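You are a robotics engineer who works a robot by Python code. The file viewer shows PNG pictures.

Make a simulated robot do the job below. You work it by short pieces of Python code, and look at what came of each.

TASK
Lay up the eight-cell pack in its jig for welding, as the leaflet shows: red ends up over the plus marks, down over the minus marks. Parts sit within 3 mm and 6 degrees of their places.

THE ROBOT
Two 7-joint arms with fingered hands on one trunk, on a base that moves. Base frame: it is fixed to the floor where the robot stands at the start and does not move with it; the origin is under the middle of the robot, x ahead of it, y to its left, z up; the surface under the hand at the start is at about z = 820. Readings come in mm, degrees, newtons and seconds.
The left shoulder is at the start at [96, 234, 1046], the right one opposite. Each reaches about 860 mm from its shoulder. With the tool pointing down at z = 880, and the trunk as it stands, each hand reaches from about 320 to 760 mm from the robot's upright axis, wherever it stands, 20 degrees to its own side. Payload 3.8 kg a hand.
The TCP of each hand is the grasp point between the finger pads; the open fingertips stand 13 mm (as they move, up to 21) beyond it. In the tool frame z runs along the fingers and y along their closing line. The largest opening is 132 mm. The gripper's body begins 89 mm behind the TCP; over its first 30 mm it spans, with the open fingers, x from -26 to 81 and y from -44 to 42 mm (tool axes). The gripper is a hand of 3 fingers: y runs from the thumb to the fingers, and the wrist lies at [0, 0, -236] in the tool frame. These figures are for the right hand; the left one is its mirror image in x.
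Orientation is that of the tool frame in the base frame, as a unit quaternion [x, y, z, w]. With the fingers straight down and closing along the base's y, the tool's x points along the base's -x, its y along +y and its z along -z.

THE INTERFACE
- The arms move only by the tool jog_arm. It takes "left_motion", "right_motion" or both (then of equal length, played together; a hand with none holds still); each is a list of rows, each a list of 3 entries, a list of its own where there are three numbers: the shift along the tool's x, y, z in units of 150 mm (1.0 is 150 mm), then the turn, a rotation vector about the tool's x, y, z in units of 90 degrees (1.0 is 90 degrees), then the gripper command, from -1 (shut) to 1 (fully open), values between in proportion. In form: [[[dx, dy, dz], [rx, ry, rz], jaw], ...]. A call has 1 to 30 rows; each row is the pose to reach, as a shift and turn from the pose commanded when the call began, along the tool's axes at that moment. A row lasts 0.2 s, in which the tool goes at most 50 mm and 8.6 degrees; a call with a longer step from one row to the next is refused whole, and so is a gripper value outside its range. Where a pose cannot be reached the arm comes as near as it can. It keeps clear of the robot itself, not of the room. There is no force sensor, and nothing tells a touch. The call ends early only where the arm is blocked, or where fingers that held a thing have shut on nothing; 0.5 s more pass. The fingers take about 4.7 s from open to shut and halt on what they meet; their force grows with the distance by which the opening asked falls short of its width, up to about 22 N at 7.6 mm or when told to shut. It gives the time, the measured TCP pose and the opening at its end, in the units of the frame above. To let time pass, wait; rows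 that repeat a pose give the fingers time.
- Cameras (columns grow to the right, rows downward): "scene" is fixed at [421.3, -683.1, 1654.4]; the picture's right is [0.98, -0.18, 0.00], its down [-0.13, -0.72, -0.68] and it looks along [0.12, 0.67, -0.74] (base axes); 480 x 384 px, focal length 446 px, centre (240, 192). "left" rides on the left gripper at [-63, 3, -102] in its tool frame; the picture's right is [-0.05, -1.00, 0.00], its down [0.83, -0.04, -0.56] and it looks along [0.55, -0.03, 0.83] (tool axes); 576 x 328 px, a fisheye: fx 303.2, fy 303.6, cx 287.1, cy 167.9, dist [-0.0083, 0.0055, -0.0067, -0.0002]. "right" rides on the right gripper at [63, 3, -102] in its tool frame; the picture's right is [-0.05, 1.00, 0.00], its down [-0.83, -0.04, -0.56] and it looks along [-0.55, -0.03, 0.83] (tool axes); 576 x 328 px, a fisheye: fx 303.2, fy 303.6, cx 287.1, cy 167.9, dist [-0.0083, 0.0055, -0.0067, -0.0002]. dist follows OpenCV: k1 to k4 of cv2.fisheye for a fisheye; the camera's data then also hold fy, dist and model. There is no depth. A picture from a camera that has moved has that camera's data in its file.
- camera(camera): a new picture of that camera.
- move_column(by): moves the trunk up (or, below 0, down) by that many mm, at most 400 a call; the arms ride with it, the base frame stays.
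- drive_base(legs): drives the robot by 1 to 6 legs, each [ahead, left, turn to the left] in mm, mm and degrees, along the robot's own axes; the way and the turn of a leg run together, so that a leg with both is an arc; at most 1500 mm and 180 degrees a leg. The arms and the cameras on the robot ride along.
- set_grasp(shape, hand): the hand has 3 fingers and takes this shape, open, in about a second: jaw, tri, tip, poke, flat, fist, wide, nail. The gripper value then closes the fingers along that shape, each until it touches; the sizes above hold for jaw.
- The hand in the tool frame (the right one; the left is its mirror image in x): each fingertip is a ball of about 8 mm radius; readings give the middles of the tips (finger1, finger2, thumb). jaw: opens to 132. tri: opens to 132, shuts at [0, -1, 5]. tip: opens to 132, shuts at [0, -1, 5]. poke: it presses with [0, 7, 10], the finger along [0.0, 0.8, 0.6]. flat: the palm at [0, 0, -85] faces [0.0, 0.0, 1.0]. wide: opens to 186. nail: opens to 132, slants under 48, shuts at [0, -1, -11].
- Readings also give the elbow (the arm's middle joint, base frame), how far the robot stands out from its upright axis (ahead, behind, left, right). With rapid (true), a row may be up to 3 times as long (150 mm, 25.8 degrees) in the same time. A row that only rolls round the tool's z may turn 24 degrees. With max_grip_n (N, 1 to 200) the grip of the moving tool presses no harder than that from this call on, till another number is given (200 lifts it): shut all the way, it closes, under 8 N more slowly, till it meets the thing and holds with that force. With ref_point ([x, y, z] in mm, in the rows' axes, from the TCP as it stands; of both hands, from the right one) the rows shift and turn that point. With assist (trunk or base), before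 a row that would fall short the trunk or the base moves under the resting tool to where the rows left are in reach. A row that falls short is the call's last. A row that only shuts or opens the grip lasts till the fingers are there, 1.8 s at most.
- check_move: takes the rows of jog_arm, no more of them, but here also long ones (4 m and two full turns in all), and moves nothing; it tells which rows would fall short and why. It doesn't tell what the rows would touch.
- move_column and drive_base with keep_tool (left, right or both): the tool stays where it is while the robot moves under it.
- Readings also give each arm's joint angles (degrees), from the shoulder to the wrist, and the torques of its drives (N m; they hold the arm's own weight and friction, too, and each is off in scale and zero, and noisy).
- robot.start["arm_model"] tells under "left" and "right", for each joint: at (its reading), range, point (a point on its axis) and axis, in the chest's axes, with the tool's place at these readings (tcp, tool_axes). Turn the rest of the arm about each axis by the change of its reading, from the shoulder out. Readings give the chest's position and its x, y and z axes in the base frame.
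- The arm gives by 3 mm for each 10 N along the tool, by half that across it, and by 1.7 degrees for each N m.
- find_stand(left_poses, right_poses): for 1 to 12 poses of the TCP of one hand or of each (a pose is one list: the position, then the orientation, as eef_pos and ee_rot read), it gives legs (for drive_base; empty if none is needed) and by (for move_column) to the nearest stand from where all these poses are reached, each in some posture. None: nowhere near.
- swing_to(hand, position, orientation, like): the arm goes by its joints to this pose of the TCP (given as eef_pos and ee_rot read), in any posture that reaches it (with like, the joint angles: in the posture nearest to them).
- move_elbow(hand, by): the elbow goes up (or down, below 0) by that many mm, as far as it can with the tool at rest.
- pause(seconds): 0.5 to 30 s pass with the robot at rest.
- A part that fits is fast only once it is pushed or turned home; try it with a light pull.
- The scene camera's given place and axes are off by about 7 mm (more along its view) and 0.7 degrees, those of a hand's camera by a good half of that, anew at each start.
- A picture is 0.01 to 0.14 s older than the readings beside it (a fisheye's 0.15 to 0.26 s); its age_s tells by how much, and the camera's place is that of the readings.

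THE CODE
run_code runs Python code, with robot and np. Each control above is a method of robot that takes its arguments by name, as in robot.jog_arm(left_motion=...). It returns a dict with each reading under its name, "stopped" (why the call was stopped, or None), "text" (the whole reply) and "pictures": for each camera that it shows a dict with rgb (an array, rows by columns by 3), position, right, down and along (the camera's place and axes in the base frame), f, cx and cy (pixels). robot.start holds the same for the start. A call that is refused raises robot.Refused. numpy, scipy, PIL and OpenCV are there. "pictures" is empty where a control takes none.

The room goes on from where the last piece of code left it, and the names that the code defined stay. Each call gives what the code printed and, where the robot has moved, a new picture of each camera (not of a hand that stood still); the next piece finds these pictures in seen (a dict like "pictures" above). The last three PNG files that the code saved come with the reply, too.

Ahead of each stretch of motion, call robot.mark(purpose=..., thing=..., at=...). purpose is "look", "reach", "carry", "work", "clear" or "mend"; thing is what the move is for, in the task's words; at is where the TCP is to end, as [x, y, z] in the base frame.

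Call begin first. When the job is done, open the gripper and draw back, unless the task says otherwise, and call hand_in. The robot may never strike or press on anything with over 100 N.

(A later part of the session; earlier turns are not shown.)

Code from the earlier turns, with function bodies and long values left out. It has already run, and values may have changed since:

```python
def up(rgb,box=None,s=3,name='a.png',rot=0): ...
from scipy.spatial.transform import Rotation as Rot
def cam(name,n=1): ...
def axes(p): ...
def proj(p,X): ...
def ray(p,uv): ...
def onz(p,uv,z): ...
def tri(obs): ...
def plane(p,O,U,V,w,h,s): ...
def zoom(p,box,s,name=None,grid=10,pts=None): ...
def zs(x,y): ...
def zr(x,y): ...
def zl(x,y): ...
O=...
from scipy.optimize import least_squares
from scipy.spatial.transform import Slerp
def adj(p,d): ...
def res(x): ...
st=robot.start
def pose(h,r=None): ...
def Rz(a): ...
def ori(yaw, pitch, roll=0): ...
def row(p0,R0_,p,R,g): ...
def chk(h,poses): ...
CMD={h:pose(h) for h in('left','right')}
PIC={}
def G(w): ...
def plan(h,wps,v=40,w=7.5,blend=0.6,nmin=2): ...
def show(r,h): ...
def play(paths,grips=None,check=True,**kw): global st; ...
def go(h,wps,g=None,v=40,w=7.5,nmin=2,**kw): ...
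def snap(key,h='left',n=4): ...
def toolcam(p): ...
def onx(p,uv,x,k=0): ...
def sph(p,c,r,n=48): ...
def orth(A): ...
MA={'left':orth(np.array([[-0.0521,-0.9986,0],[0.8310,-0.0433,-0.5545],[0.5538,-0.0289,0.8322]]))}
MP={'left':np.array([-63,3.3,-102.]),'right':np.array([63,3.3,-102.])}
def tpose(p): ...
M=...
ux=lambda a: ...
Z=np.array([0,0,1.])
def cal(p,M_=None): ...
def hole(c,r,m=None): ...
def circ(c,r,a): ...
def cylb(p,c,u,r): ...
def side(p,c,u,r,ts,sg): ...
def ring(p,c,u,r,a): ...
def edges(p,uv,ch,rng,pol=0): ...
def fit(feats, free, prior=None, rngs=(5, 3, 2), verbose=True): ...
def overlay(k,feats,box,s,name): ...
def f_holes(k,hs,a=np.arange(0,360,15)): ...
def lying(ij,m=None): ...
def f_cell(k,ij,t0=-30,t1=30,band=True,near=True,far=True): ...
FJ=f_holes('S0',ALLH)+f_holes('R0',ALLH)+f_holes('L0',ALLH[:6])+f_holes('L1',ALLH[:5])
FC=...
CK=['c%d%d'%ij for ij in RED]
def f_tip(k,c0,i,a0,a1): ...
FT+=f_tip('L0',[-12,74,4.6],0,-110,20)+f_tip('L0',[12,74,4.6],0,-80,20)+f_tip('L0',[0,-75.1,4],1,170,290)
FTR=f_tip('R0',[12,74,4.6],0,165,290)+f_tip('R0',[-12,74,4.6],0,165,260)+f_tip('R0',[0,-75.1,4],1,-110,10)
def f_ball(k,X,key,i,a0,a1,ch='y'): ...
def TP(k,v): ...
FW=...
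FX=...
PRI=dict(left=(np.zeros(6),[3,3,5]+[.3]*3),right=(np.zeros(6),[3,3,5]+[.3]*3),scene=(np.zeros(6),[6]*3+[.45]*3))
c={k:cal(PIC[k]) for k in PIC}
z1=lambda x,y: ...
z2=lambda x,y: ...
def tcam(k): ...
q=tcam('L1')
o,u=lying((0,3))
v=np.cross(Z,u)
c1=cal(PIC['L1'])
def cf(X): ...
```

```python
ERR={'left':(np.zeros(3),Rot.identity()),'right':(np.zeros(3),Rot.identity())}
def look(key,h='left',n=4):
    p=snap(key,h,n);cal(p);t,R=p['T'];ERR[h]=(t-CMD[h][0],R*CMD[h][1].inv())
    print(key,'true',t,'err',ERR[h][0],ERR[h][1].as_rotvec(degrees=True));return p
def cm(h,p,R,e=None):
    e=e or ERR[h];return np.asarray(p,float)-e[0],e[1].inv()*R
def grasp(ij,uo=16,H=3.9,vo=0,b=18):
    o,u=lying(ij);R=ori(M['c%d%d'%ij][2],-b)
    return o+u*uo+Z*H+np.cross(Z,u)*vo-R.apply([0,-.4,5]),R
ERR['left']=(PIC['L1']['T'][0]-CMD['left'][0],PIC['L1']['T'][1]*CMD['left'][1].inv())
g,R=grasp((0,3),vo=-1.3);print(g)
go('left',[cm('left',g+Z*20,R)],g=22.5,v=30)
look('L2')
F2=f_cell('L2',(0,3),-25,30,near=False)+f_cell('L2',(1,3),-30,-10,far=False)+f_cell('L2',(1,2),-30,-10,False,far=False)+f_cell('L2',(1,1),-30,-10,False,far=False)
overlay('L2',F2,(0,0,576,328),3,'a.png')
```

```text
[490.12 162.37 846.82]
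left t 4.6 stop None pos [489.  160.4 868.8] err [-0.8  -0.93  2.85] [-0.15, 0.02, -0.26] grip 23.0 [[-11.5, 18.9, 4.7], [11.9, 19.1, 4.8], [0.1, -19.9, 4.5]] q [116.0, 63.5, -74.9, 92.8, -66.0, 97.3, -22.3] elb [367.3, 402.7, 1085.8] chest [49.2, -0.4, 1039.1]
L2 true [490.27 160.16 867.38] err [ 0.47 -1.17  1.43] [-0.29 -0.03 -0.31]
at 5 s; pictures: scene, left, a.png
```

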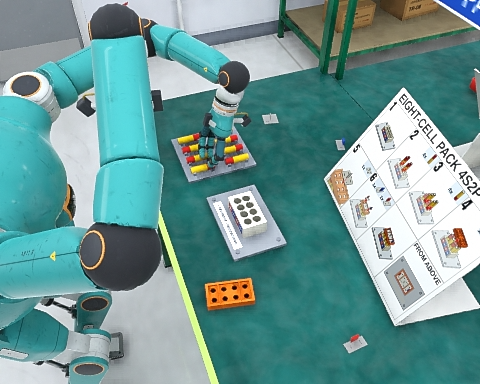

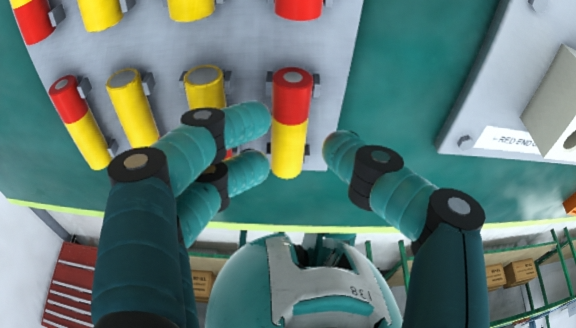

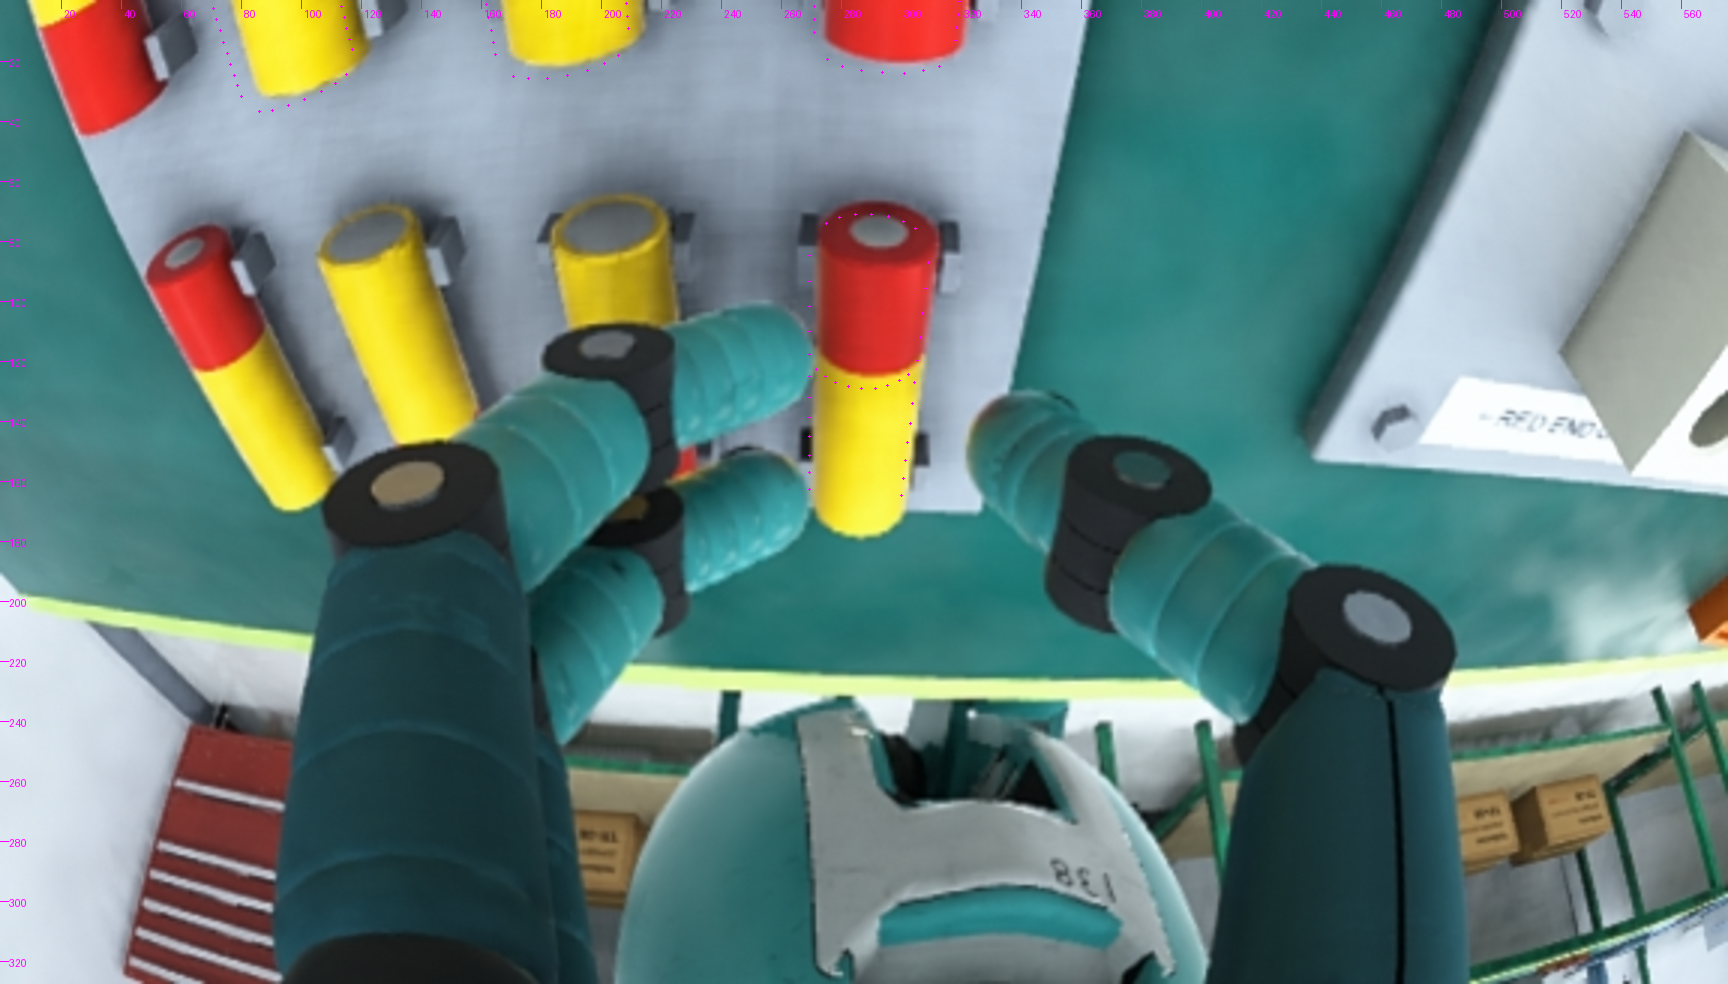

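```python
def reg(k):
    p=PIC[k];p['key']=k
    if p['h']=='scene':return
    c,Rc=p['cmd'];ds=[np.r_[t-c,(R*Rc.inv()).as_rotvec(degrees=True)] for t,R in(tpose(p),p['tcp'])]
    d=(ds[0]+ds[1])/3;M['d'+k]=d.copy();PRI['d'+k]=(d,[.5]*3+[.15]*3);p['ds']=ds
def TT(k,m=None):
    m=m or M;d=m['d'+k];c,Rc=PIC[k]['cmd'];return c+d[:3],Rot.from_rotvec(np.radians(d[3:]))*Rc
def cal(p,m=None):
    m=m or M;h=p['h'];d=m[h]
    if h=='scene':return adj(p,d)
    t,R=TT(p['key'],m);q=dict(p);q['T']=(t,R);q['position']=t+R.apply(MP[h]+d[:3])
    q['right'],q['down'],q['along']=(R*Rot.from_rotvec(np.radians(d[3:]))).apply(MA[h]);return q
for k in PIC:reg(k)
def f_tip(k,c0,i,a0,a1): return [(k,lambda c,m:sph(c,c['T'][0]+c['T'][1].apply(c0),m['tr'][i],np.linspace(a0,a1,16)),'y')]
FT=f_tip('L1',[-12,22.2,5],0,-75,50)+f_tip('L1',[12,22.2,5],0,-60,50)+f_tip('L1',[0,-23.0,4.3],1,150,265)
FT+=f_tip('L0',[-12,74,4.6],0,-110,20)+f_tip('L0',[12,74,4.6],0,-80,20)+f_tip('L0',[0,-75.1,4],1,170,290)
FT+=f_tip('L2',[-12,19.2,5],0,-75,50)+f_tip('L2',[12,19.2,5],0,-60,50)+f_tip('L2',[0,-20.1,4.3],1,150,265)
FTR=f_tip('R0',[12,74,4.6],0,165,290)+f_tip('R0',[-12,74,4.6],0,165,260)+f_tip('R0',[0,-75.1,4],1,-110,10)
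F2+=f_cell('L2',(0,0),-20,30,near=False)+f_cell('L2',(0,1),0,30,False,False)+f_cell('L2',(0,2),22,30,False,False)
M['dL2'][:3]=[-1.2,.3,1.4]
fit(F2,['dL2'],PRI,(7,4,2))
fit(FJ+FC+FT+FTR+FW+F2,['left','right','scene','jig','jd','cd','cz','tr','wr','dL0','dL1','dL2','dR0']+CK,PRI,(3,2))
for k in('L0','L1','L2'):print(k,PIC[k]['ds'])
overlay('L2',F2+FT,(0,0,400,200),4,'a.png')
```

```text
n 180 med 0.2
  dL2 [-0.49 -0.28  3.33  0.07  0.04 -0.23] +- [0.14 0.09 0.2  0.1  0.12 0.08]
n 1991 med 0.18
  left [-0.21  2.53 -3.74 -0.4   0.12  0.05] +- [0.37 0.38 0.41 0.12 0.16 0.12]
  right [ 3.85  3.19 -5.17 -0.04  0.2   0.01] +- [0.48 0.51 0.46 0.15 0.17 0.14]
  scene [ 1.58 -9.13  6.92 -0.05 -0.15  0.37] +- [1.5  2.29 1.42 0.1  0.1  0.14]
  jig [557.18 -24.56 861.78  10.98] +- [0.59 0.56 0.69 0.26]
  jd [22.42  9.11] +- [0.1  0.07]
  cd [ 8.91 63.66 20.97] +- [0.05 0.25 0.16]
  cz [836.84] +- [0.62]
  tr [8.13 8.54] +- [0.18 0.2 ]
  wr [35.54] +- [0.46]
  dL0 [-0.26 -0.13  0.01 -0.08  0.01 -0.03] +- [0.44 0.42 0.45 0.11 0.13 0.09]
  dL1 [ 0.46  0.58 -0.01  0.13  0.05 -0.02] +- [0.35 0.33 0.34 0.11 0.13 0.1 ]
  dL2 [-0.22 -0.61  2.34 -0.03  0.01 -0.22] +- [0.37 0.32 0.39 0.12 0.14 0.11]
  dR0 [-0.54  0.1   0.45 -0.01  0.    0.02] +- [0.48 0.48 0.48 0.13 0.14 0.13]
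  c00 [448.38 283.19  10.7 ] +- [0.59 0.49 0.41]
  c01 [456.87 242.    10.93] +- [0.54 0.43 0.44]
  c02 [465.23 200.08  10.9 ] +- [0.53 0.42 0.44]
  c03 [472.64 159.65  11.16] +- [0.5  0.42 0.31]
  c10 [542.69 301.57  10.97] +- [0.56 0.57 0.95]
  c11 [550.26 260.06  11.15] +- [0.52 0.59 1.09]
  c12 [558.39 219.01  11.38] +- [0.49 0.6  1.02]
  c13 [566.8  177.85  10.94] +- [0.46 0.62 0.98]
L0 [array([-0.69,  0.67,  0.44, -0.06, -0.06,  0.  ]), array([0., 0., 0., 0., 0., 0.])]
L1 [array([ 0.32,  1.04,  0.87,  0.2 ,  0.13, -0.06]), array([ 0.1 , -0.9 ,  1.1 ,  0.19,  0.08,  0.03])]
L2 [array([ 0.47, -1.17,  1.43, -0.29, -0.03, -0.31]), array([-0.8 , -0.93,  2.85, -0.15,  0.02, -0.26])]
at 5 s; pictures: a.png
```

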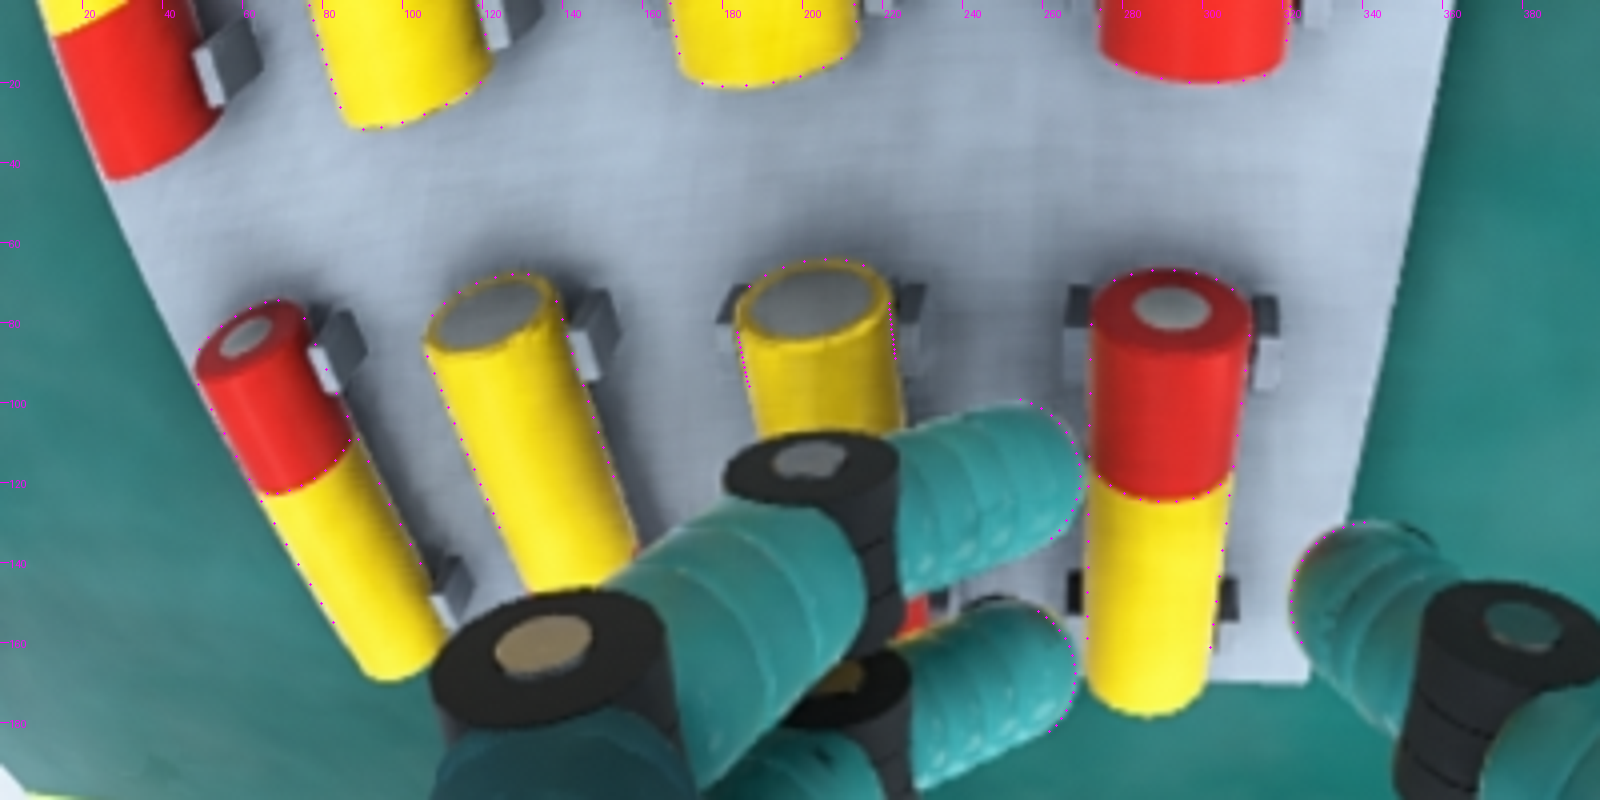

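```python
def seterr(k):
    d=M['d'+k];ERR[PIC[k]['h']]=(d[:3].copy(),Rot.from_rotvec(np.radians(d[3:])))
def look(key,h='left',n=4):
    p=snap(key,h,n);reg(key)
    if h!='scene':seterr(key);print(key,'cam/reading - cmd',*p['ds'])
    return p
seterr('L2')
g,R=grasp((0,3),vo=-1.3)
go('left',[cm('left',g,R)],v=10)
look('L3')
F3=f_cell('L3',(0,3),24,30,band=False)+f_cell('L3',(1,3),-30,-10,far=False)+f_cell('L3',(1,2),-30,-10,False,far=False)+f_cell('L3',(1,1),-30,-10,False,far=False)+f_cell('L3',(0,0),-10,30,near=False)+f_cell('L3',(0,1),10,30,False,False)
fit(F3,['dL3'],PRI,(7,4,2))
def tipsrel(k,ij):
    t,R=TT(k);o,u=lying(ij);X=t+R.apply(PIC[k]['tips'])-o;print('tips u,v,H',np.c_[X@u,X@np.cross(Z,u),X[:,2]].round(1).tolist())
tipsrel('L3',(0,3))
overlay('L3',F3,(0,0,440,240),4,'a.png')
```

```text
left t 5.6 stop None pos [490.7 161.5 847.1] err [ 0.45 -1.27  3.94] [0.02, -0.06, -0.11] grip 23.3 [[-11.5, 18.9, 4.7], [11.9, 19.1, 4.8], [0.1, -19.9, 4.5]] q [114.0, 63.1, -75.6, 93.0, -67.8, 95.7, -22.4] elb [370.8, 409.2, 1076.4] chest [48.7, -0.6, 1039.2]
L3 cam/reading - cmd [ 0.13 -0.33  2.63  0.02 -0.15 -0.16] [ 0.45 -1.27  3.94  0.02 -0.06 -0.11]
n 174 med 0.2
  dL3 [-0.5  -0.02  2.16  0.    0.1  -0.08] +- [0.13 0.06 0.18 0.1  0.1  0.07]
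tips u,v,H [[26.8, 18.7, 0.5], [4.5, 18.8, 7.6], [15.9, -20.2, 4.2]]
at 6 s; pictures: scene, left, a.png
```

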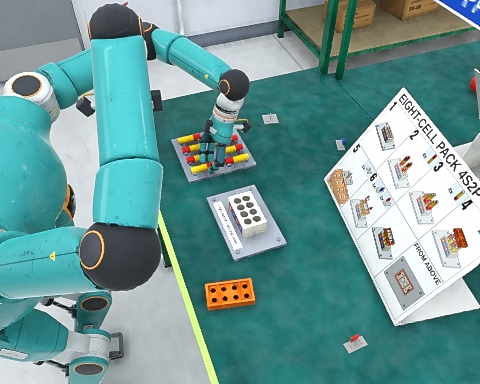

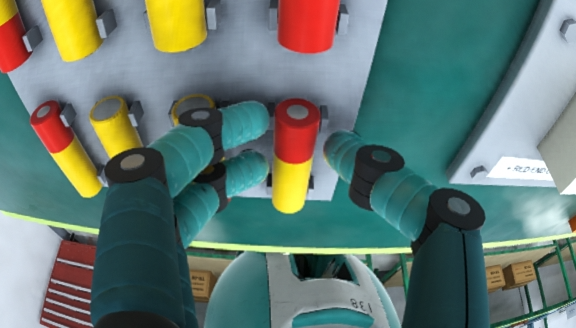

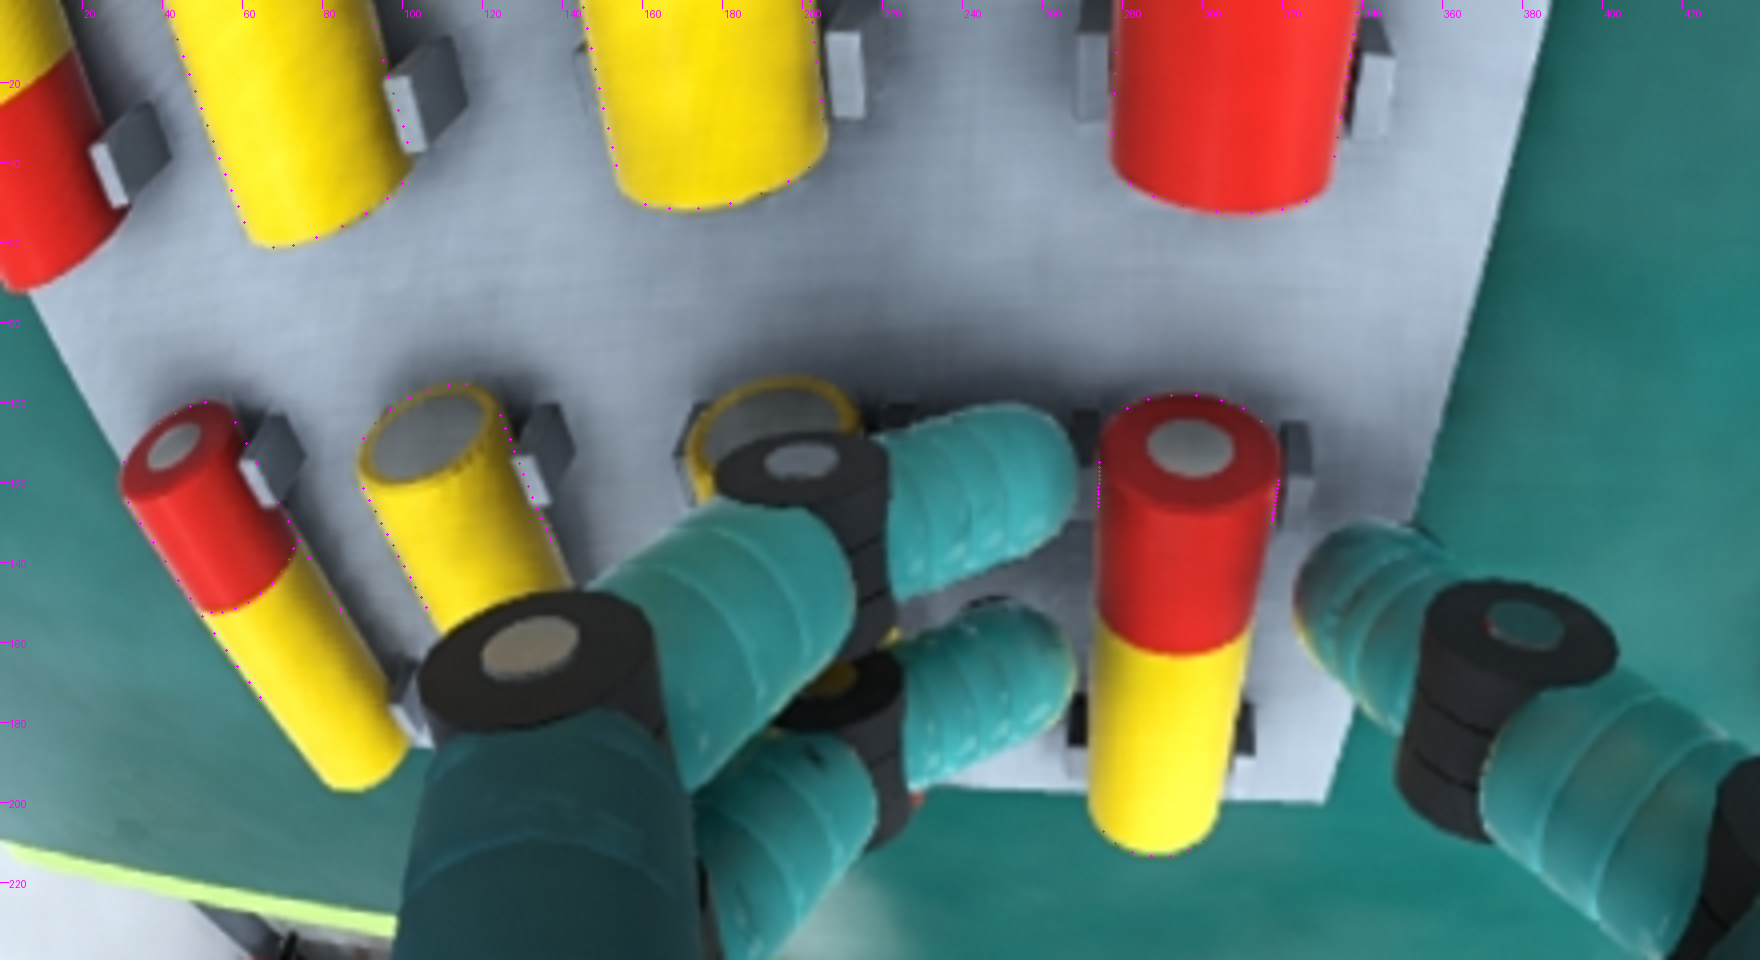

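```python
c3=cal(PIC['L3']);c2=cal(PIC['L2'])
zoom(PIC['L3'],(40,0,160,135),10,'a.png');zoom(PIC['L2'],(40,0,160,110),10,'b.png')
z4=lambda x,y:np.array([x,y])/4-.5
print('tray corner',tri([(c3,z4(1326,802)),(c2,z4(1308,683)),(cal(PIC['L1']),z1(1047,886)),(cal(PIC['L0']),zl(1025,705)),(cal(PIC['R0']),zr(1290,111))]))
def onplane(p,uv,o,n):
    d=ray(p,uv);return p['position']+d*((o-p['position'])@n)/(d@n)
o,u=lying((1,1));v=np.cross(Z,u)
for uv in[(449,33),(468,104),(409,74),(428,149)]:
    X=onplane(c3,z4(*uv),o-12.8*v,v)-o;print(X@u,X[2])
o,u=lying((0,1));v=np.cross(Z,u)
for uv in[(557,404),(574,455),(535,455),(552,503)]:
    X=onplane(c3,z4(*uv),o-12.8*v,v)-o;print(X@u,X[2])
```

```text
tray corner (array([431.96, 123.87, 826.55]), [array([0.6, 0.3]), array([0.3, 0.1]), array([ 0.1, -0.6]), array([-0.2,  0.1]), array([ 0.2, -0.1])])
-20.566957805694663 -8.829279631158784
-28.388965375890816 -8.944134226408323
-20.98918634489691 -0.8340633500633885
-28.647425276785086 -0.4285622323687903
28.78678800575191 -8.6611036467732
21.126364547401046 -8.493603036294644
27.931940631381025 -1.0263889974741005
20.87822451265935 -0.7243701775630598
at 6 s; pictures: a.png, b.png
```

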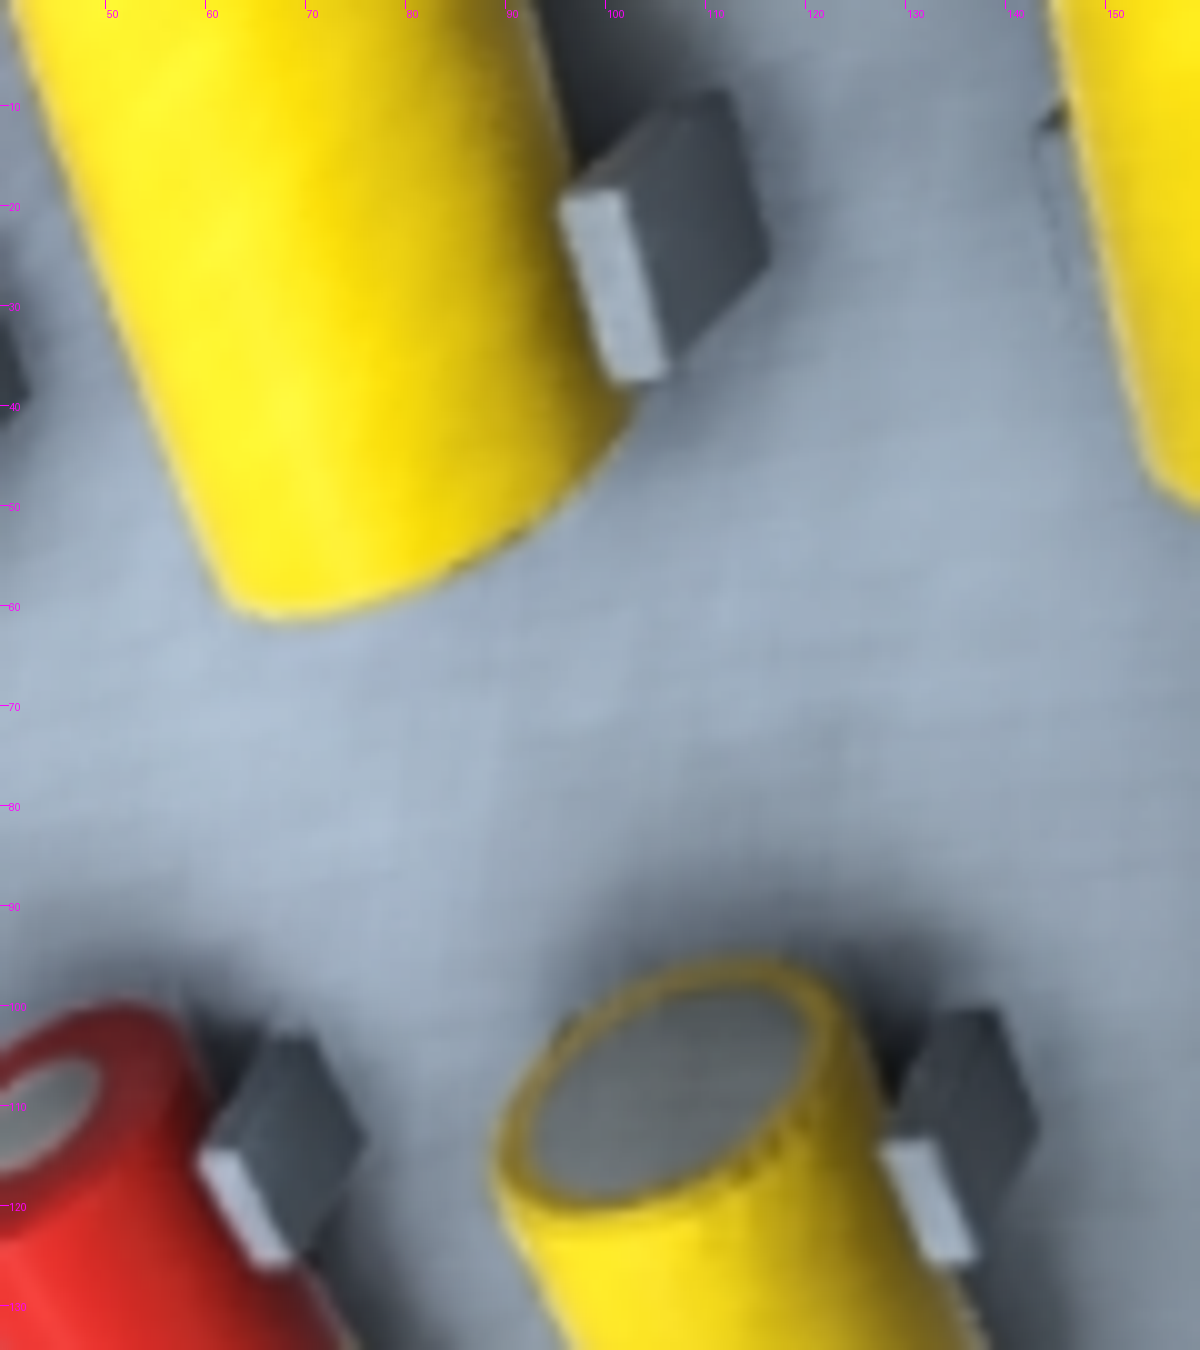

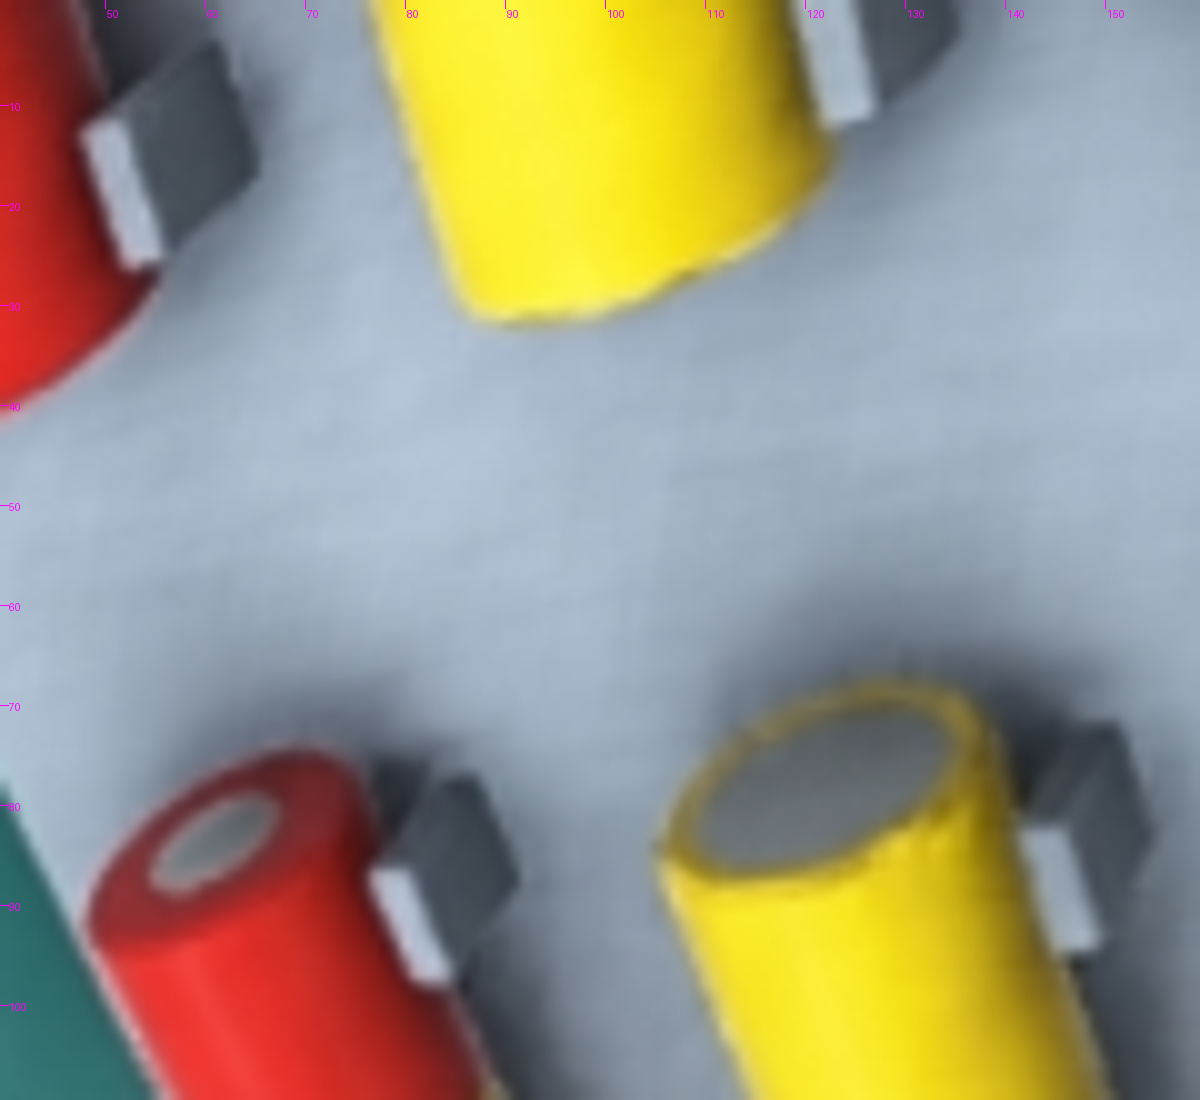

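```python
seterr('L3')
g,R=grasp((0,3),uo=1.5,H=2.0,vo=-0.8,b=8)
robot.mark(purpose='reach',thing='first cell (red end up)',at=list(g))
path=plan('left',[cm('left',g,R)],v=8,w=4)
path+= [path[-1]]*2
play({'left':path},{'left':[22.5]*(len(path)-1)+[0]},max_grip_n=15)
look('L4')
F4=f_cell('L4',(0,3),24,30,band=False,near=False)+f_cell('L4',(0,0),10,30,near=False)+f_cell('L4',(0,1),10,30,False,False)+f_cell('L4',(0,2),25,30,False,False)
fit(F4,['dL4'],PRI,(7,4,2));tipsrel('L4',(0,3))
overlay('L4',F4,(0,0,440,240),4,'a.png')
```

```text
left t 8.0 stop None pos [473.6 159.5 844.5] err [-1.78 -0.2   2.87] [0.12, -0.17, -0.08] grip 15.2 [[-12.5, 15.3, 4.1], [11.8, 13.5, 4.6], [0.0, -15.2, 3.6]] q [114.5, 67.5, -75.3, 107.0, -75.4, 89.9, -13.7] elb [355.3, 422.9, 1083.2] chest [49.0, -0.6, 1039.1]
L4 cam/reading - cmd [-1.76  0.33  0.55  0.03 -0.11 -0.18] [-1.78 -0.2   2.87  0.12 -0.17 -0.08]
n 127 med 0.4
  dL4 [-0.66  0.49  0.48  0.07 -0.05 -0.14] +- [0.17 0.09 0.26 0.12 0.15 0.1 ]
tips u,v,H [[14.0, 15.4, -0.5], [-10.2, 13.6, 2.3], [1.6, -15.1, 1.7]]
at 8 s; pictures: scene, left, a.png
```

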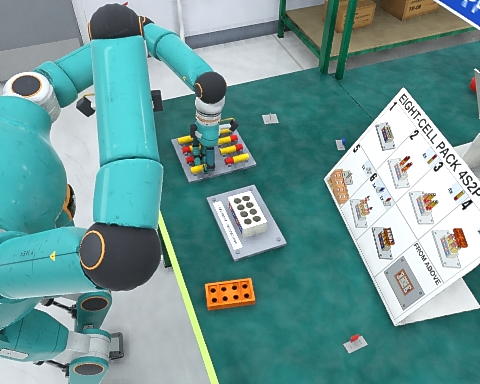

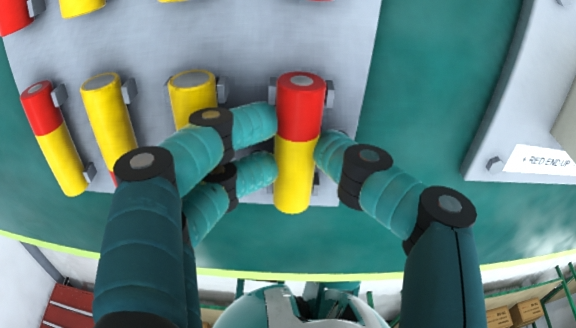

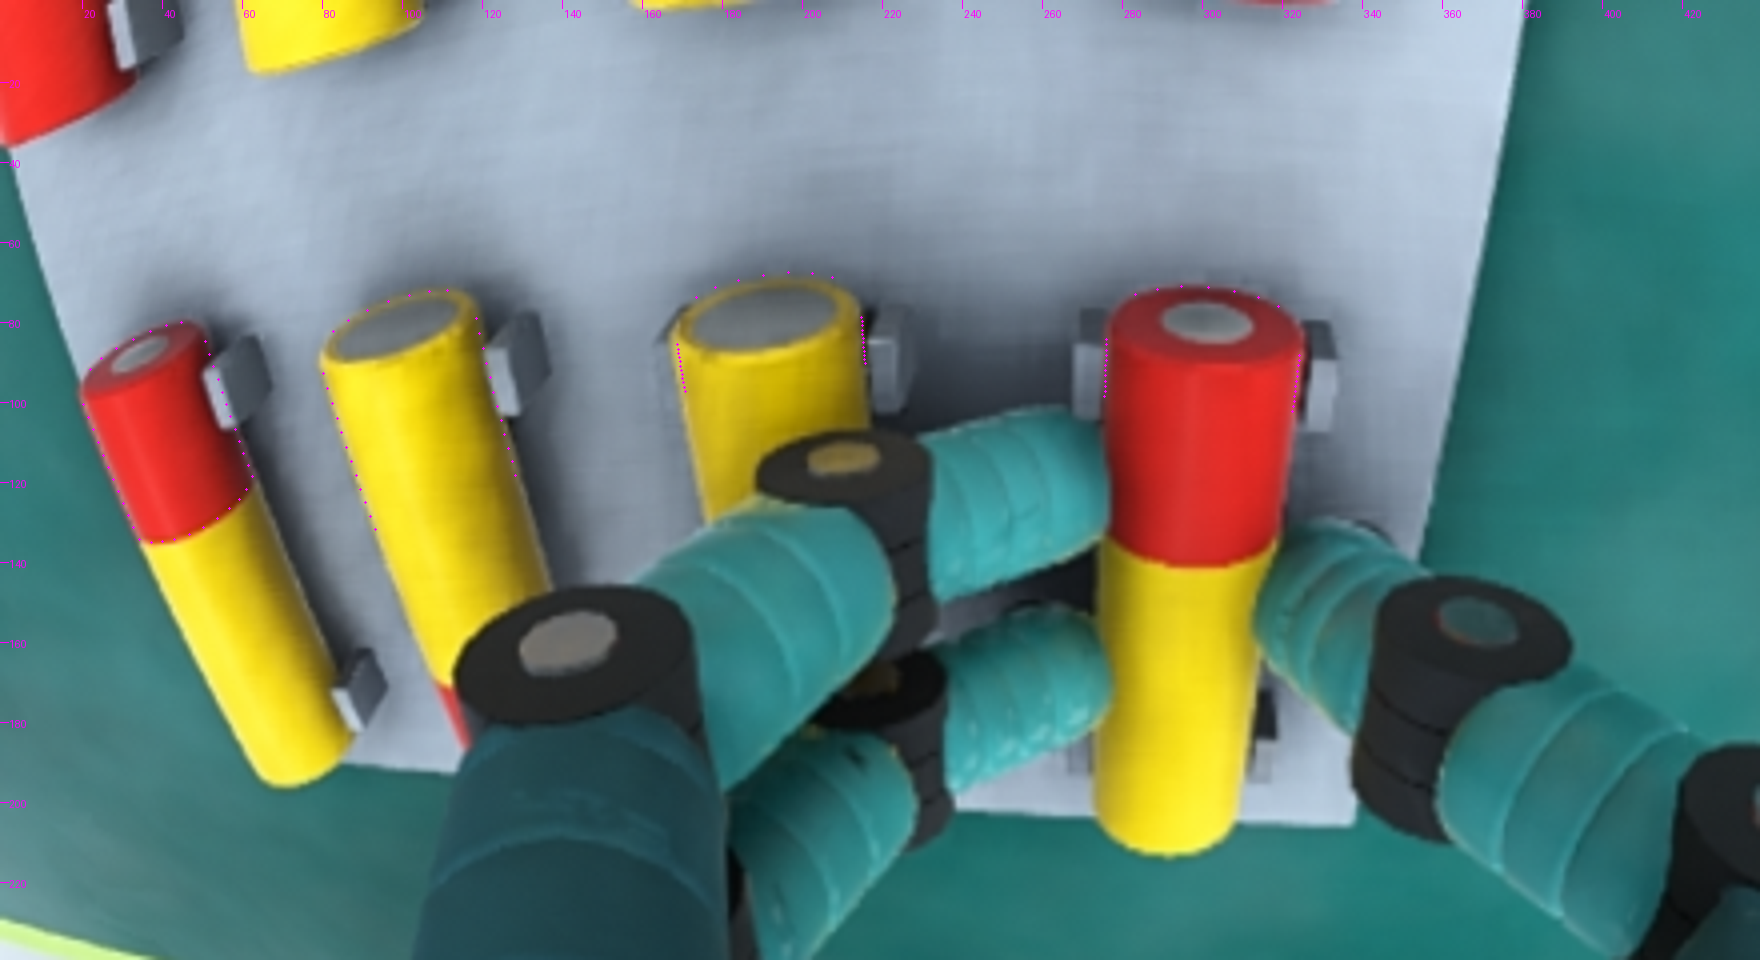

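```python
def sethc(k,ij):
    t,R=TT(k);o,u=lying(ij);a=R.inv().apply(u);M['hc']=np.r_[R.inv().apply(o-t),np.degrees(np.arctan(a[1:]/-a[0]))]
def hcu(m=None):
    m=m or M;a=np.r_[-1,np.tan(np.radians(m['hc'][3:]))];return m['hc'][:3],a/np.linalg.norm(a)
def held(c,m):
    t,R=c['T'];o,u=hcu(m);return t+R.apply(o),R.apply(u)
def f_held(k,red,segs=((20,30),(-30,-19))):
    F=[(k,(lambda c,m,sg=sg,s=s:side(c,*held(c,m),m['cd'][0],np.linspace(*s,10),sg)),'rb') for sg in(1,-1) for s in segs]
    def end(c,m,sg):
        o,u=held(c,m);o=o+u*sg*m['cd'][1]/2;vis=(c['position']-o)@u*sg>0
        return ring(c,o,u,m['cd'][0],np.linspace(-70,70,15)+180*vis)
    def bd(c,m):
        o,u=held(c,m);return ring(c,o+u*red*(m['cd'][1]/2-m['cd'][2]),u,m['cd'][0],np.linspace(-55,55,12))
    return F+[(k,bd,'y'),(k,lambda c,m:end(c,m,-1),'rb'),(k,lambda c,m:end(c,m,1),'rb')]
def place(h,yaw,dz):
    # tool pose with the held cell upright, its foot dz over the mouth of hole h
    o,u=hcu();R=ori(yaw,82);w=R.apply(u);ax=np.cross(w,Z);R=Rot.from_rotvec(ax/(np.linalg.norm(ax)+1e-12)*np.arccos(np.clip(w[2],-1,1)))*R
    return hole(*h)+Z*(dz+M['cd'][1]/2)-R.apply(o),R
def mix(Ra,Rb,f):return Slerp([0,1],Rot.concatenate([Ra,Rb]))(f)
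def curve(h,ctrl,R1,r0=0.,r1=1.,v=40,w=7.5,Rm=None,nmin=3):
    # Bezier path from the commanded pose; the turn is spread over the share r0..r1 of it
    from math import comb
    p0,Ra=CMD[h];C=np.array([p0]+list(ctrl),float);n=len(C)-1;s=np.linspace(0,1,301)
    B=lambda s:sum(comb(n,i)*(s**i*(1-s)**(n-i))[:,None]*C[i] for i in range(n+1))
    sl=Slerp([0,1],Rot.concatenate([Ra,R1])) if Rm is None else Slerp([0,.5,1],Rot.concatenate([Ra,Rm,R1]))
    def Q(s):f=np.clip((s-r0)/(r1-r0),0,1);return sl(np.clip(f*f*(3-2*f)*.5+f*.5,0,1))
    Pp,Rr=B(s),Q(s);T=np.r_[0,np.cumsum(np.maximum(np.linalg.norm(np.diff(Pp,axis=0),axis=1)/v,np.degrees((Rr[:-1].inv()*Rr[1:]).magnitude())/w))]
    N=max(nmin,int(np.ceil(T[-1]+1.5)));sp=np.ones(N);sp[0]=.4;sp[-2]=.75;sp[-1]=.35
    ss=np.interp(np.cumsum(sp)/sp.sum()*T[-1],T,s);ss[-1]=1
    return list(zip(B(ss),Q(ss)))
sethc('L4',(0,3));print(M['hc']);M['hc'][1]=-.3
g,R=place((2,1),-24,12);print(g)
p0=CMD['left'][0]
path=curve('left',[p0+Z*110,g+Z*60,g],R,.1,.92)
robot.mark(purpose='carry',thing='first cell (red end up)',at=list(place((2,1),-24,-12)[0]))
play({'left':path})
look('L5');look('S5','scene');look('R5','right')
F5=f_holes('L5',[(0,1),(1,1),(3,1),(3,0),(2,0),(1,0)])+f_held('L5',1)
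overlay('L5',F5,(130,60,450,328),5,'a.png');zoom(PIC['R5'],(240,80,460,230),6,'b.png')
```

```text
[ 1.4  -0.14  5.51  0.07 -7.84]
[565.63 -31.01 907.76]
Traceback (most recent call last):
  File "code18", line 37, in <module>
    play({'left':path})
    ~~~~^^^^^^^^^^^^^^^
  File "code6", line 23, in play
    if 'every row is in reach' not in c or 'fall short' in c: raise RuntimeError(c)
                                                              ^^^^^^^^^^^^^^^^^^^^^
RuntimeError: left hand would fall short: row 14, 15, 16 (row 14: joint 5 at its end (1 is at the shoulder); short by 15.0 mm and 7.0 degrees; another posture of the arm reaches the last pose; with assist the robot looks for a place from which the rows are in reach)
left fingertips at the last pose, as now bent (base frame): [[577.0, -21.0, 920.0], [574.0, -20.0, 896.0], [561.0, -47.0, 908.0]]
at 8 s; pictures: scene
```

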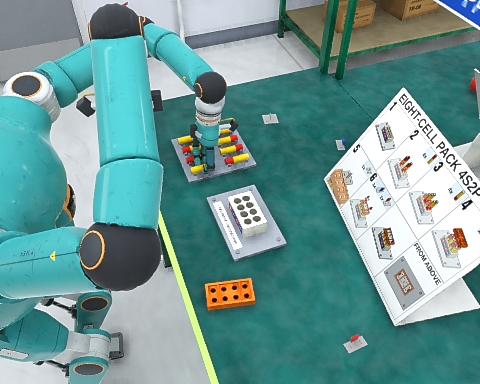

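```python
AM=robot.start['arm_model']
def fk(h,q,r=None):
    r=r or st;a=AM[h];R=np.eye(3);t=np.zeros(3);pts=[]
    for i in range(7):
        p=np.array(a['point'][i]);Ri=Rot.from_rotvec(np.array(a['axis'][i])*np.radians(q[i]-a['at'][i])).as_matrix()
        pts.append(R@p+t);t=R@(p-Ri@p)+t;R=R@Ri
    C=np.array(r['chest axes']).T;c=np.array(r['chest position'])
    return c+C@(R@a['tcp']+t),Rot.from_matrix(C@R@np.array(a['tool_axes']).T),c+np.array(pts)@C.T
print(fk('left',st['left_joint angles']),st['left_eef_pos'],st['left_elbow'])
def ik(h,p,R,q0,ez=None):
    def f(q):
        t,Q,pts=fk(h,q);return np.r_[t-p,(Q*R.inv()).as_rotvec(degrees=True)*4,(q-q0)*.01,0 if ez is None else (pts[3,2]-ez)*.2]
    s=least_squares(f,q0,max_nfev=15);return s.x,fk(h,s.x)[2][3]
for yaw in(10,0,-10,-24,-40,-60,-75,-85,-95,-110,-125):
    g,R=place((2,1),yaw,12);path=curve('left',[p0+Z*110,g+Z*60,g],R,.1,.92)
    q=np.array(st['left_joint angles'])
    for a,b in path[::2]+[path[-1]]:q,e=ik('left',a,b,q)
    print(yaw,q.round(),e.round(),chk('left',path+[(g-Z*25,R)])['text'].split('\n')[0])
```

```text
(array([474.35, 158.85, 844.05]), Rotation.from_matrix(array([[-0.97, -0.19, -0.13],
                            [-0.19,  0.98, -0.03],
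                            [ 0.14, -0.  , -0.99]])), array([[  66.34,  173.3 , 1029.13],
       [  96.2 ,  233.74, 1043.78],
       [ 168.05,  297.35, 1055.99],
       [ 355.43,  423.4 , 1084.67],
       [ 421.76,  348.88, 1085.07],
       [ 505.9 ,  164.95, 1078.2 ],
       [ 498.54,  163.56, 1023.71]])) [473.6, 159.5, 844.5] [355.3, 422.9, 1083.2]
10 [ 131.   22. -105.  110. -154.  114.   39.] [ 411.  171. 1093.] left hand would fall short: row 9, 10, 11, 12, 13, 14, 15, 16 (row 9: the arm would meet the other arm; short by 10.0 mm and 4.0 degrees; another posture of the arm reaches the last pose; with assist the robot looks for a place from which the rows are in reach)
0 [ 126.   29. -103.  118. -166.  108.   32.] [ 418.  216. 1080.] every row is in reach
-10 [ 120.   38. -100.  124. -178.   99.   24.] [ 418.  271. 1057.] every row is in reach
-24 [ 107.   50.  -89.  128. -189.   79.   11.] [ 396.  351. 1011.] left hand would fall short: row 14, 15, 16, 17 (row 14: joint 5 at its end (1 is at the shoulder); short by 16.0 mm and 7.0 degrees; another posture of the arm reaches the last pose; with assist the robot looks for a place from which the rows are in reach)
-40 [  90.   58.  -70.  127. -189.   49.   -4.] [352. 417. 962.] every row is in reach
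-60 [  80.   62.  -57.  117. -156.   13.  -40.] [324. 445. 944.] every row is in reach
-75 [  72.   53.  -38.  104.  -68.   28. -136.] [316. 422. 890.] every row is in reach
-85 [  73.   47.  -32.   93.  -58.   45. -150.] [327. 395. 876.] every row is in reach
-95 [  77.   42.  -31.   81.  -52.   60. -159.] [347. 368. 883.] every row is in reach
-110 [  88.   35.  -34.   59.  -46.   82. -170.] [382. 315. 911.] every row is in reach
-125 [ 108.   20.  -40.   11.  -46.  112. -190.] [413. 197. 989.] left hand would fall short: row 22, 23, 24 (row 22: joint 7 at its end (1 is at the shoulder); short by 7.0 mm and 4.0 degrees; the last pose is in reach with the trunk moved by -50.0 mm; with assist the robot looks for a place from which the rows are in reach)
at 8 s; pictures: scene
```

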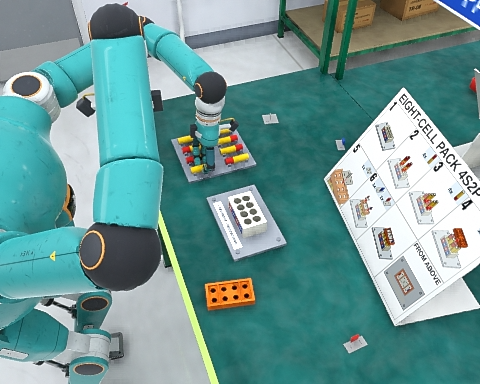

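```python
cS=cal(PIC['S0']);print('edge',onz(cS,[[160,215],[218,383],[163,100],[318,67]],820),onz(cal(PIC['L0']),[[165,210]],820))
for yaw in(0,-10,-18,-24,-40,-60,-95):
    g,R=place((2,1),yaw,-12);path=curve('left',[p0+Z*110,g+Z*60,g],R,.1,.92)
    q=np.array(st['left_joint angles'])
    for a,b in path[::2]+[path[-1]]:q,e=ik('left',a,b,q)
    for ez in(880,930,1000,1070,1140):
        qq,e=ik('left',g,R,q,ez);print(yaw,qq.round(),e.round())
def handpts(w=18,h='left'):
    d=(w-27.5)/2;S=[]
    for x in(-12,12):S.append([(x,22.2+d,5,8),(x,37+d*.8,-11.5,9),(x,47+d*.55,-44,10.5),(x,33,-92,12)])
    S.append([(0,-23+d*-1,4.3,8.4),(0,-33-d*.8,-13.6,9.5),(0,-51.7-d*.55,-43,11),(0,-33,-92,12)])
    return np.concatenate([np.linspace(s[i],s[i+1],14) for s in S for i in range(3)])
def clear_(t,R,occ,top,w=18):
    H=handpts(w);X=t+R.apply(H[:,:3]);out=99
    for h in occ:
        dr=np.linalg.norm((X-hole(*h))[:,:2],axis=1)-9;dz=X[:,2]-top
        out=min(out,(np.hypot(np.maximum(dr,0),np.maximum(dz,0))+np.minimum(np.maximum(dr,dz),0)-H[:,3]).min())
    return out
yaws=list(range(10,-131,-5));print('     ',yaws)
occ=[]
for h in[(2,1),(2,0),(0,1),(0,0),(3,0),(1,0)]:
    print(h,[round(min(clear_(*place(h,y,-12),occ,900,w) for w in(16,23))) for y in yaws]);occ.append(h)
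```

```text
edge [[ 352.26   27.69  820.  ]
 [ 436.3  -393.58  820.  ]
 [ 386.37  500.73  820.  ]
 [ 925.47  602.89  820.  ]] [[254.46 484.01 820.  ]]
0 [  88.   27.  -71.  116. -201.  105.   -8.] [377. 260. 880.]
0 [  98.   29.  -80.  116. -193.  108.    3.] [399. 258. 930.]
0 [ 111.   30.  -93.  116. -180.  110.   19.] [ 417.  241. 1000.]
0 [ 125.   27. -107.  116. -167.  108.   36.] [ 418.  208. 1070.]
0 [ 140.   20. -121.  116. -153.  102.   54.] [ 397.  154. 1140.]
-10 [  85.   34.  -69.  122. -200.   93.   -9.] [370. 303. 880.]
-10 [  95.   37.  -79.  122. -194.   96.    1.] [393. 301. 930.]
-10 [ 109.   37.  -93.  122. -186.   99.   16.] [ 413.  285. 1000.]
-10 [ 124.   35. -108.  122. -177.   99.   32.] [ 419.  251. 1070.]
-10 [ 139.   27. -123.  122. -166.   97.   51.] [ 404.  194. 1140.]
-18 [  82.   39.  -66.  125. -198.   82.  -11.] [359. 337. 880.]
-18 [  92.   42.  -77.  125. -195.   85.   -0.] [383. 337. 930.]
-18 [ 107.   44.  -93.  125. -190.   88.   14.] [ 405.  321. 1000.]
-18 [ 122.   41. -109.  125. -184.   90.   30.] [ 415.  287. 1070.]
-18 [ 138.   33. -125.  125. -177.   90.   49.] [ 407.  228. 1140.]
-24 [  80.   43.  -64.  126. -196.   72.  -13.] [349. 361. 880.]
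-24 [  90.   47.  -75.  127. -195.   75.   -2.] [373. 362. 930.]
-24 [ 105.   48.  -92.  127. -193.   79.   13.] [ 396.  348. 1000.]
-24 [ 121.   46. -109.  126. -190.   82.   29.] [ 409.  314. 1070.]
-24 [ 137.   38. -126.  126. -185.   84.   47.] [ 406.  255. 1140.]
-40 [  73.   51.  -54.  125. -186.   45.  -22.] [319. 410. 880.]
-40 [  83.   56.  -67.  125. -192.   47.   -7.] [342. 416. 930.]
-40 [ 100.   59.  -87.  126. -199.   51.   13.] [ 367.  407. 1000.]
-40 [ 118.   57. -108.  125. -204.   57.   31.] [ 385.  377. 1070.]
-40 [ 135.   49. -130.  125. -206.   65.   50.] [ 394.  319. 1140.]
-60 [  68.   54.  -43.  115. -132.   18.  -74.] [302. 431. 880.]
-60 [  78.   61.  -57.  115. -163.   12.  -37.] [320. 443. 930.]
-60 [  95.   66.  -80.  116. -220.   15.   29.] [ 343.  440. 1000.]
-60 [ 115.   65. -106.  115. -239.   27.   58.] [ 363.  415. 1070.]
-60 [ 135.   56. -132.  115. -242.   44.   73.] [ 380.  359. 1140.]
-95 [  77.   43.  -35.   80.  -49.   59. -163.] [344. 370. 880.]
-95 [  85.   51.  -53.   80.  -29.   51. -175.] [358. 391. 930.]
-95 [ 101.   57.  -81.   80.    1.   48. -195.] [ 375.  394. 1000.]
-95 [ 111.   57.  -98.   81.   18.   49. -207.] [ 383.  384. 1042.]
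-95 [ 133.   46. -139.   80.   57.   64. -229.] [ 401.  311. 1123.]
      [10, 5, 0, -5, -10, -15, -20, -25, -30, -35, -40, -45, -50, -55, -60, -65, -70, -75, -80, -85, -90, -95, -100, -105, -110, -115, -120, -125, -130]
(2, 1) [99, 99, 99, 99, 99, 99, 99, 99, 99, 99, 99, 99, 99, 99, 99, 99, 99, 99, 99, 99, 99, 99, 99, 99, 99, 99, 99, 99, 99]
(2, 0) [10, 8, 7, 6, 4, 3, 2, 0, -1, -3, -4, -6, -7, -9, -11, -13, -13, -13, -14, -16, -17, -16, -16, -14, -12, -11, -9, -7, -5]
(0, 1) [-9, -5, -1, 2, 5, 8, 10, 12, 13, 15, 16, 17, 19, 20, 22, 24, 25, 27, 29, 28, 26, 25, 24, 22, 20, 18, 17, 15, 14]
(0, 0) [4, 6, 7, 6, 4, 3, 2, 0, -1, -3, -4, -6, -7, -9, -11, -13, -13, -13, -14, -16, -17, -16, -16, -14, -12, -11, -9, -7, -5]
(3, 0) [-14, -16, -17, -16, -16, -14, -12, -11, -13, -18, -17, -14, -15, -17, -18, -16, -12, -10, -7, -4, -2, 1, -2, -6, -10, -14, -17, -19, -15]
(1, 0) [-15, -16, -17, -16, -16, -14, -12, -11, -9, -10, -12, -12, -15, -17, -17, -15, -12, -10, -7, -4, -2, -1, -2, -4, -5, -7, -8, -10, -12]
at 8 s; pictures: none, as the robot has not moved
```

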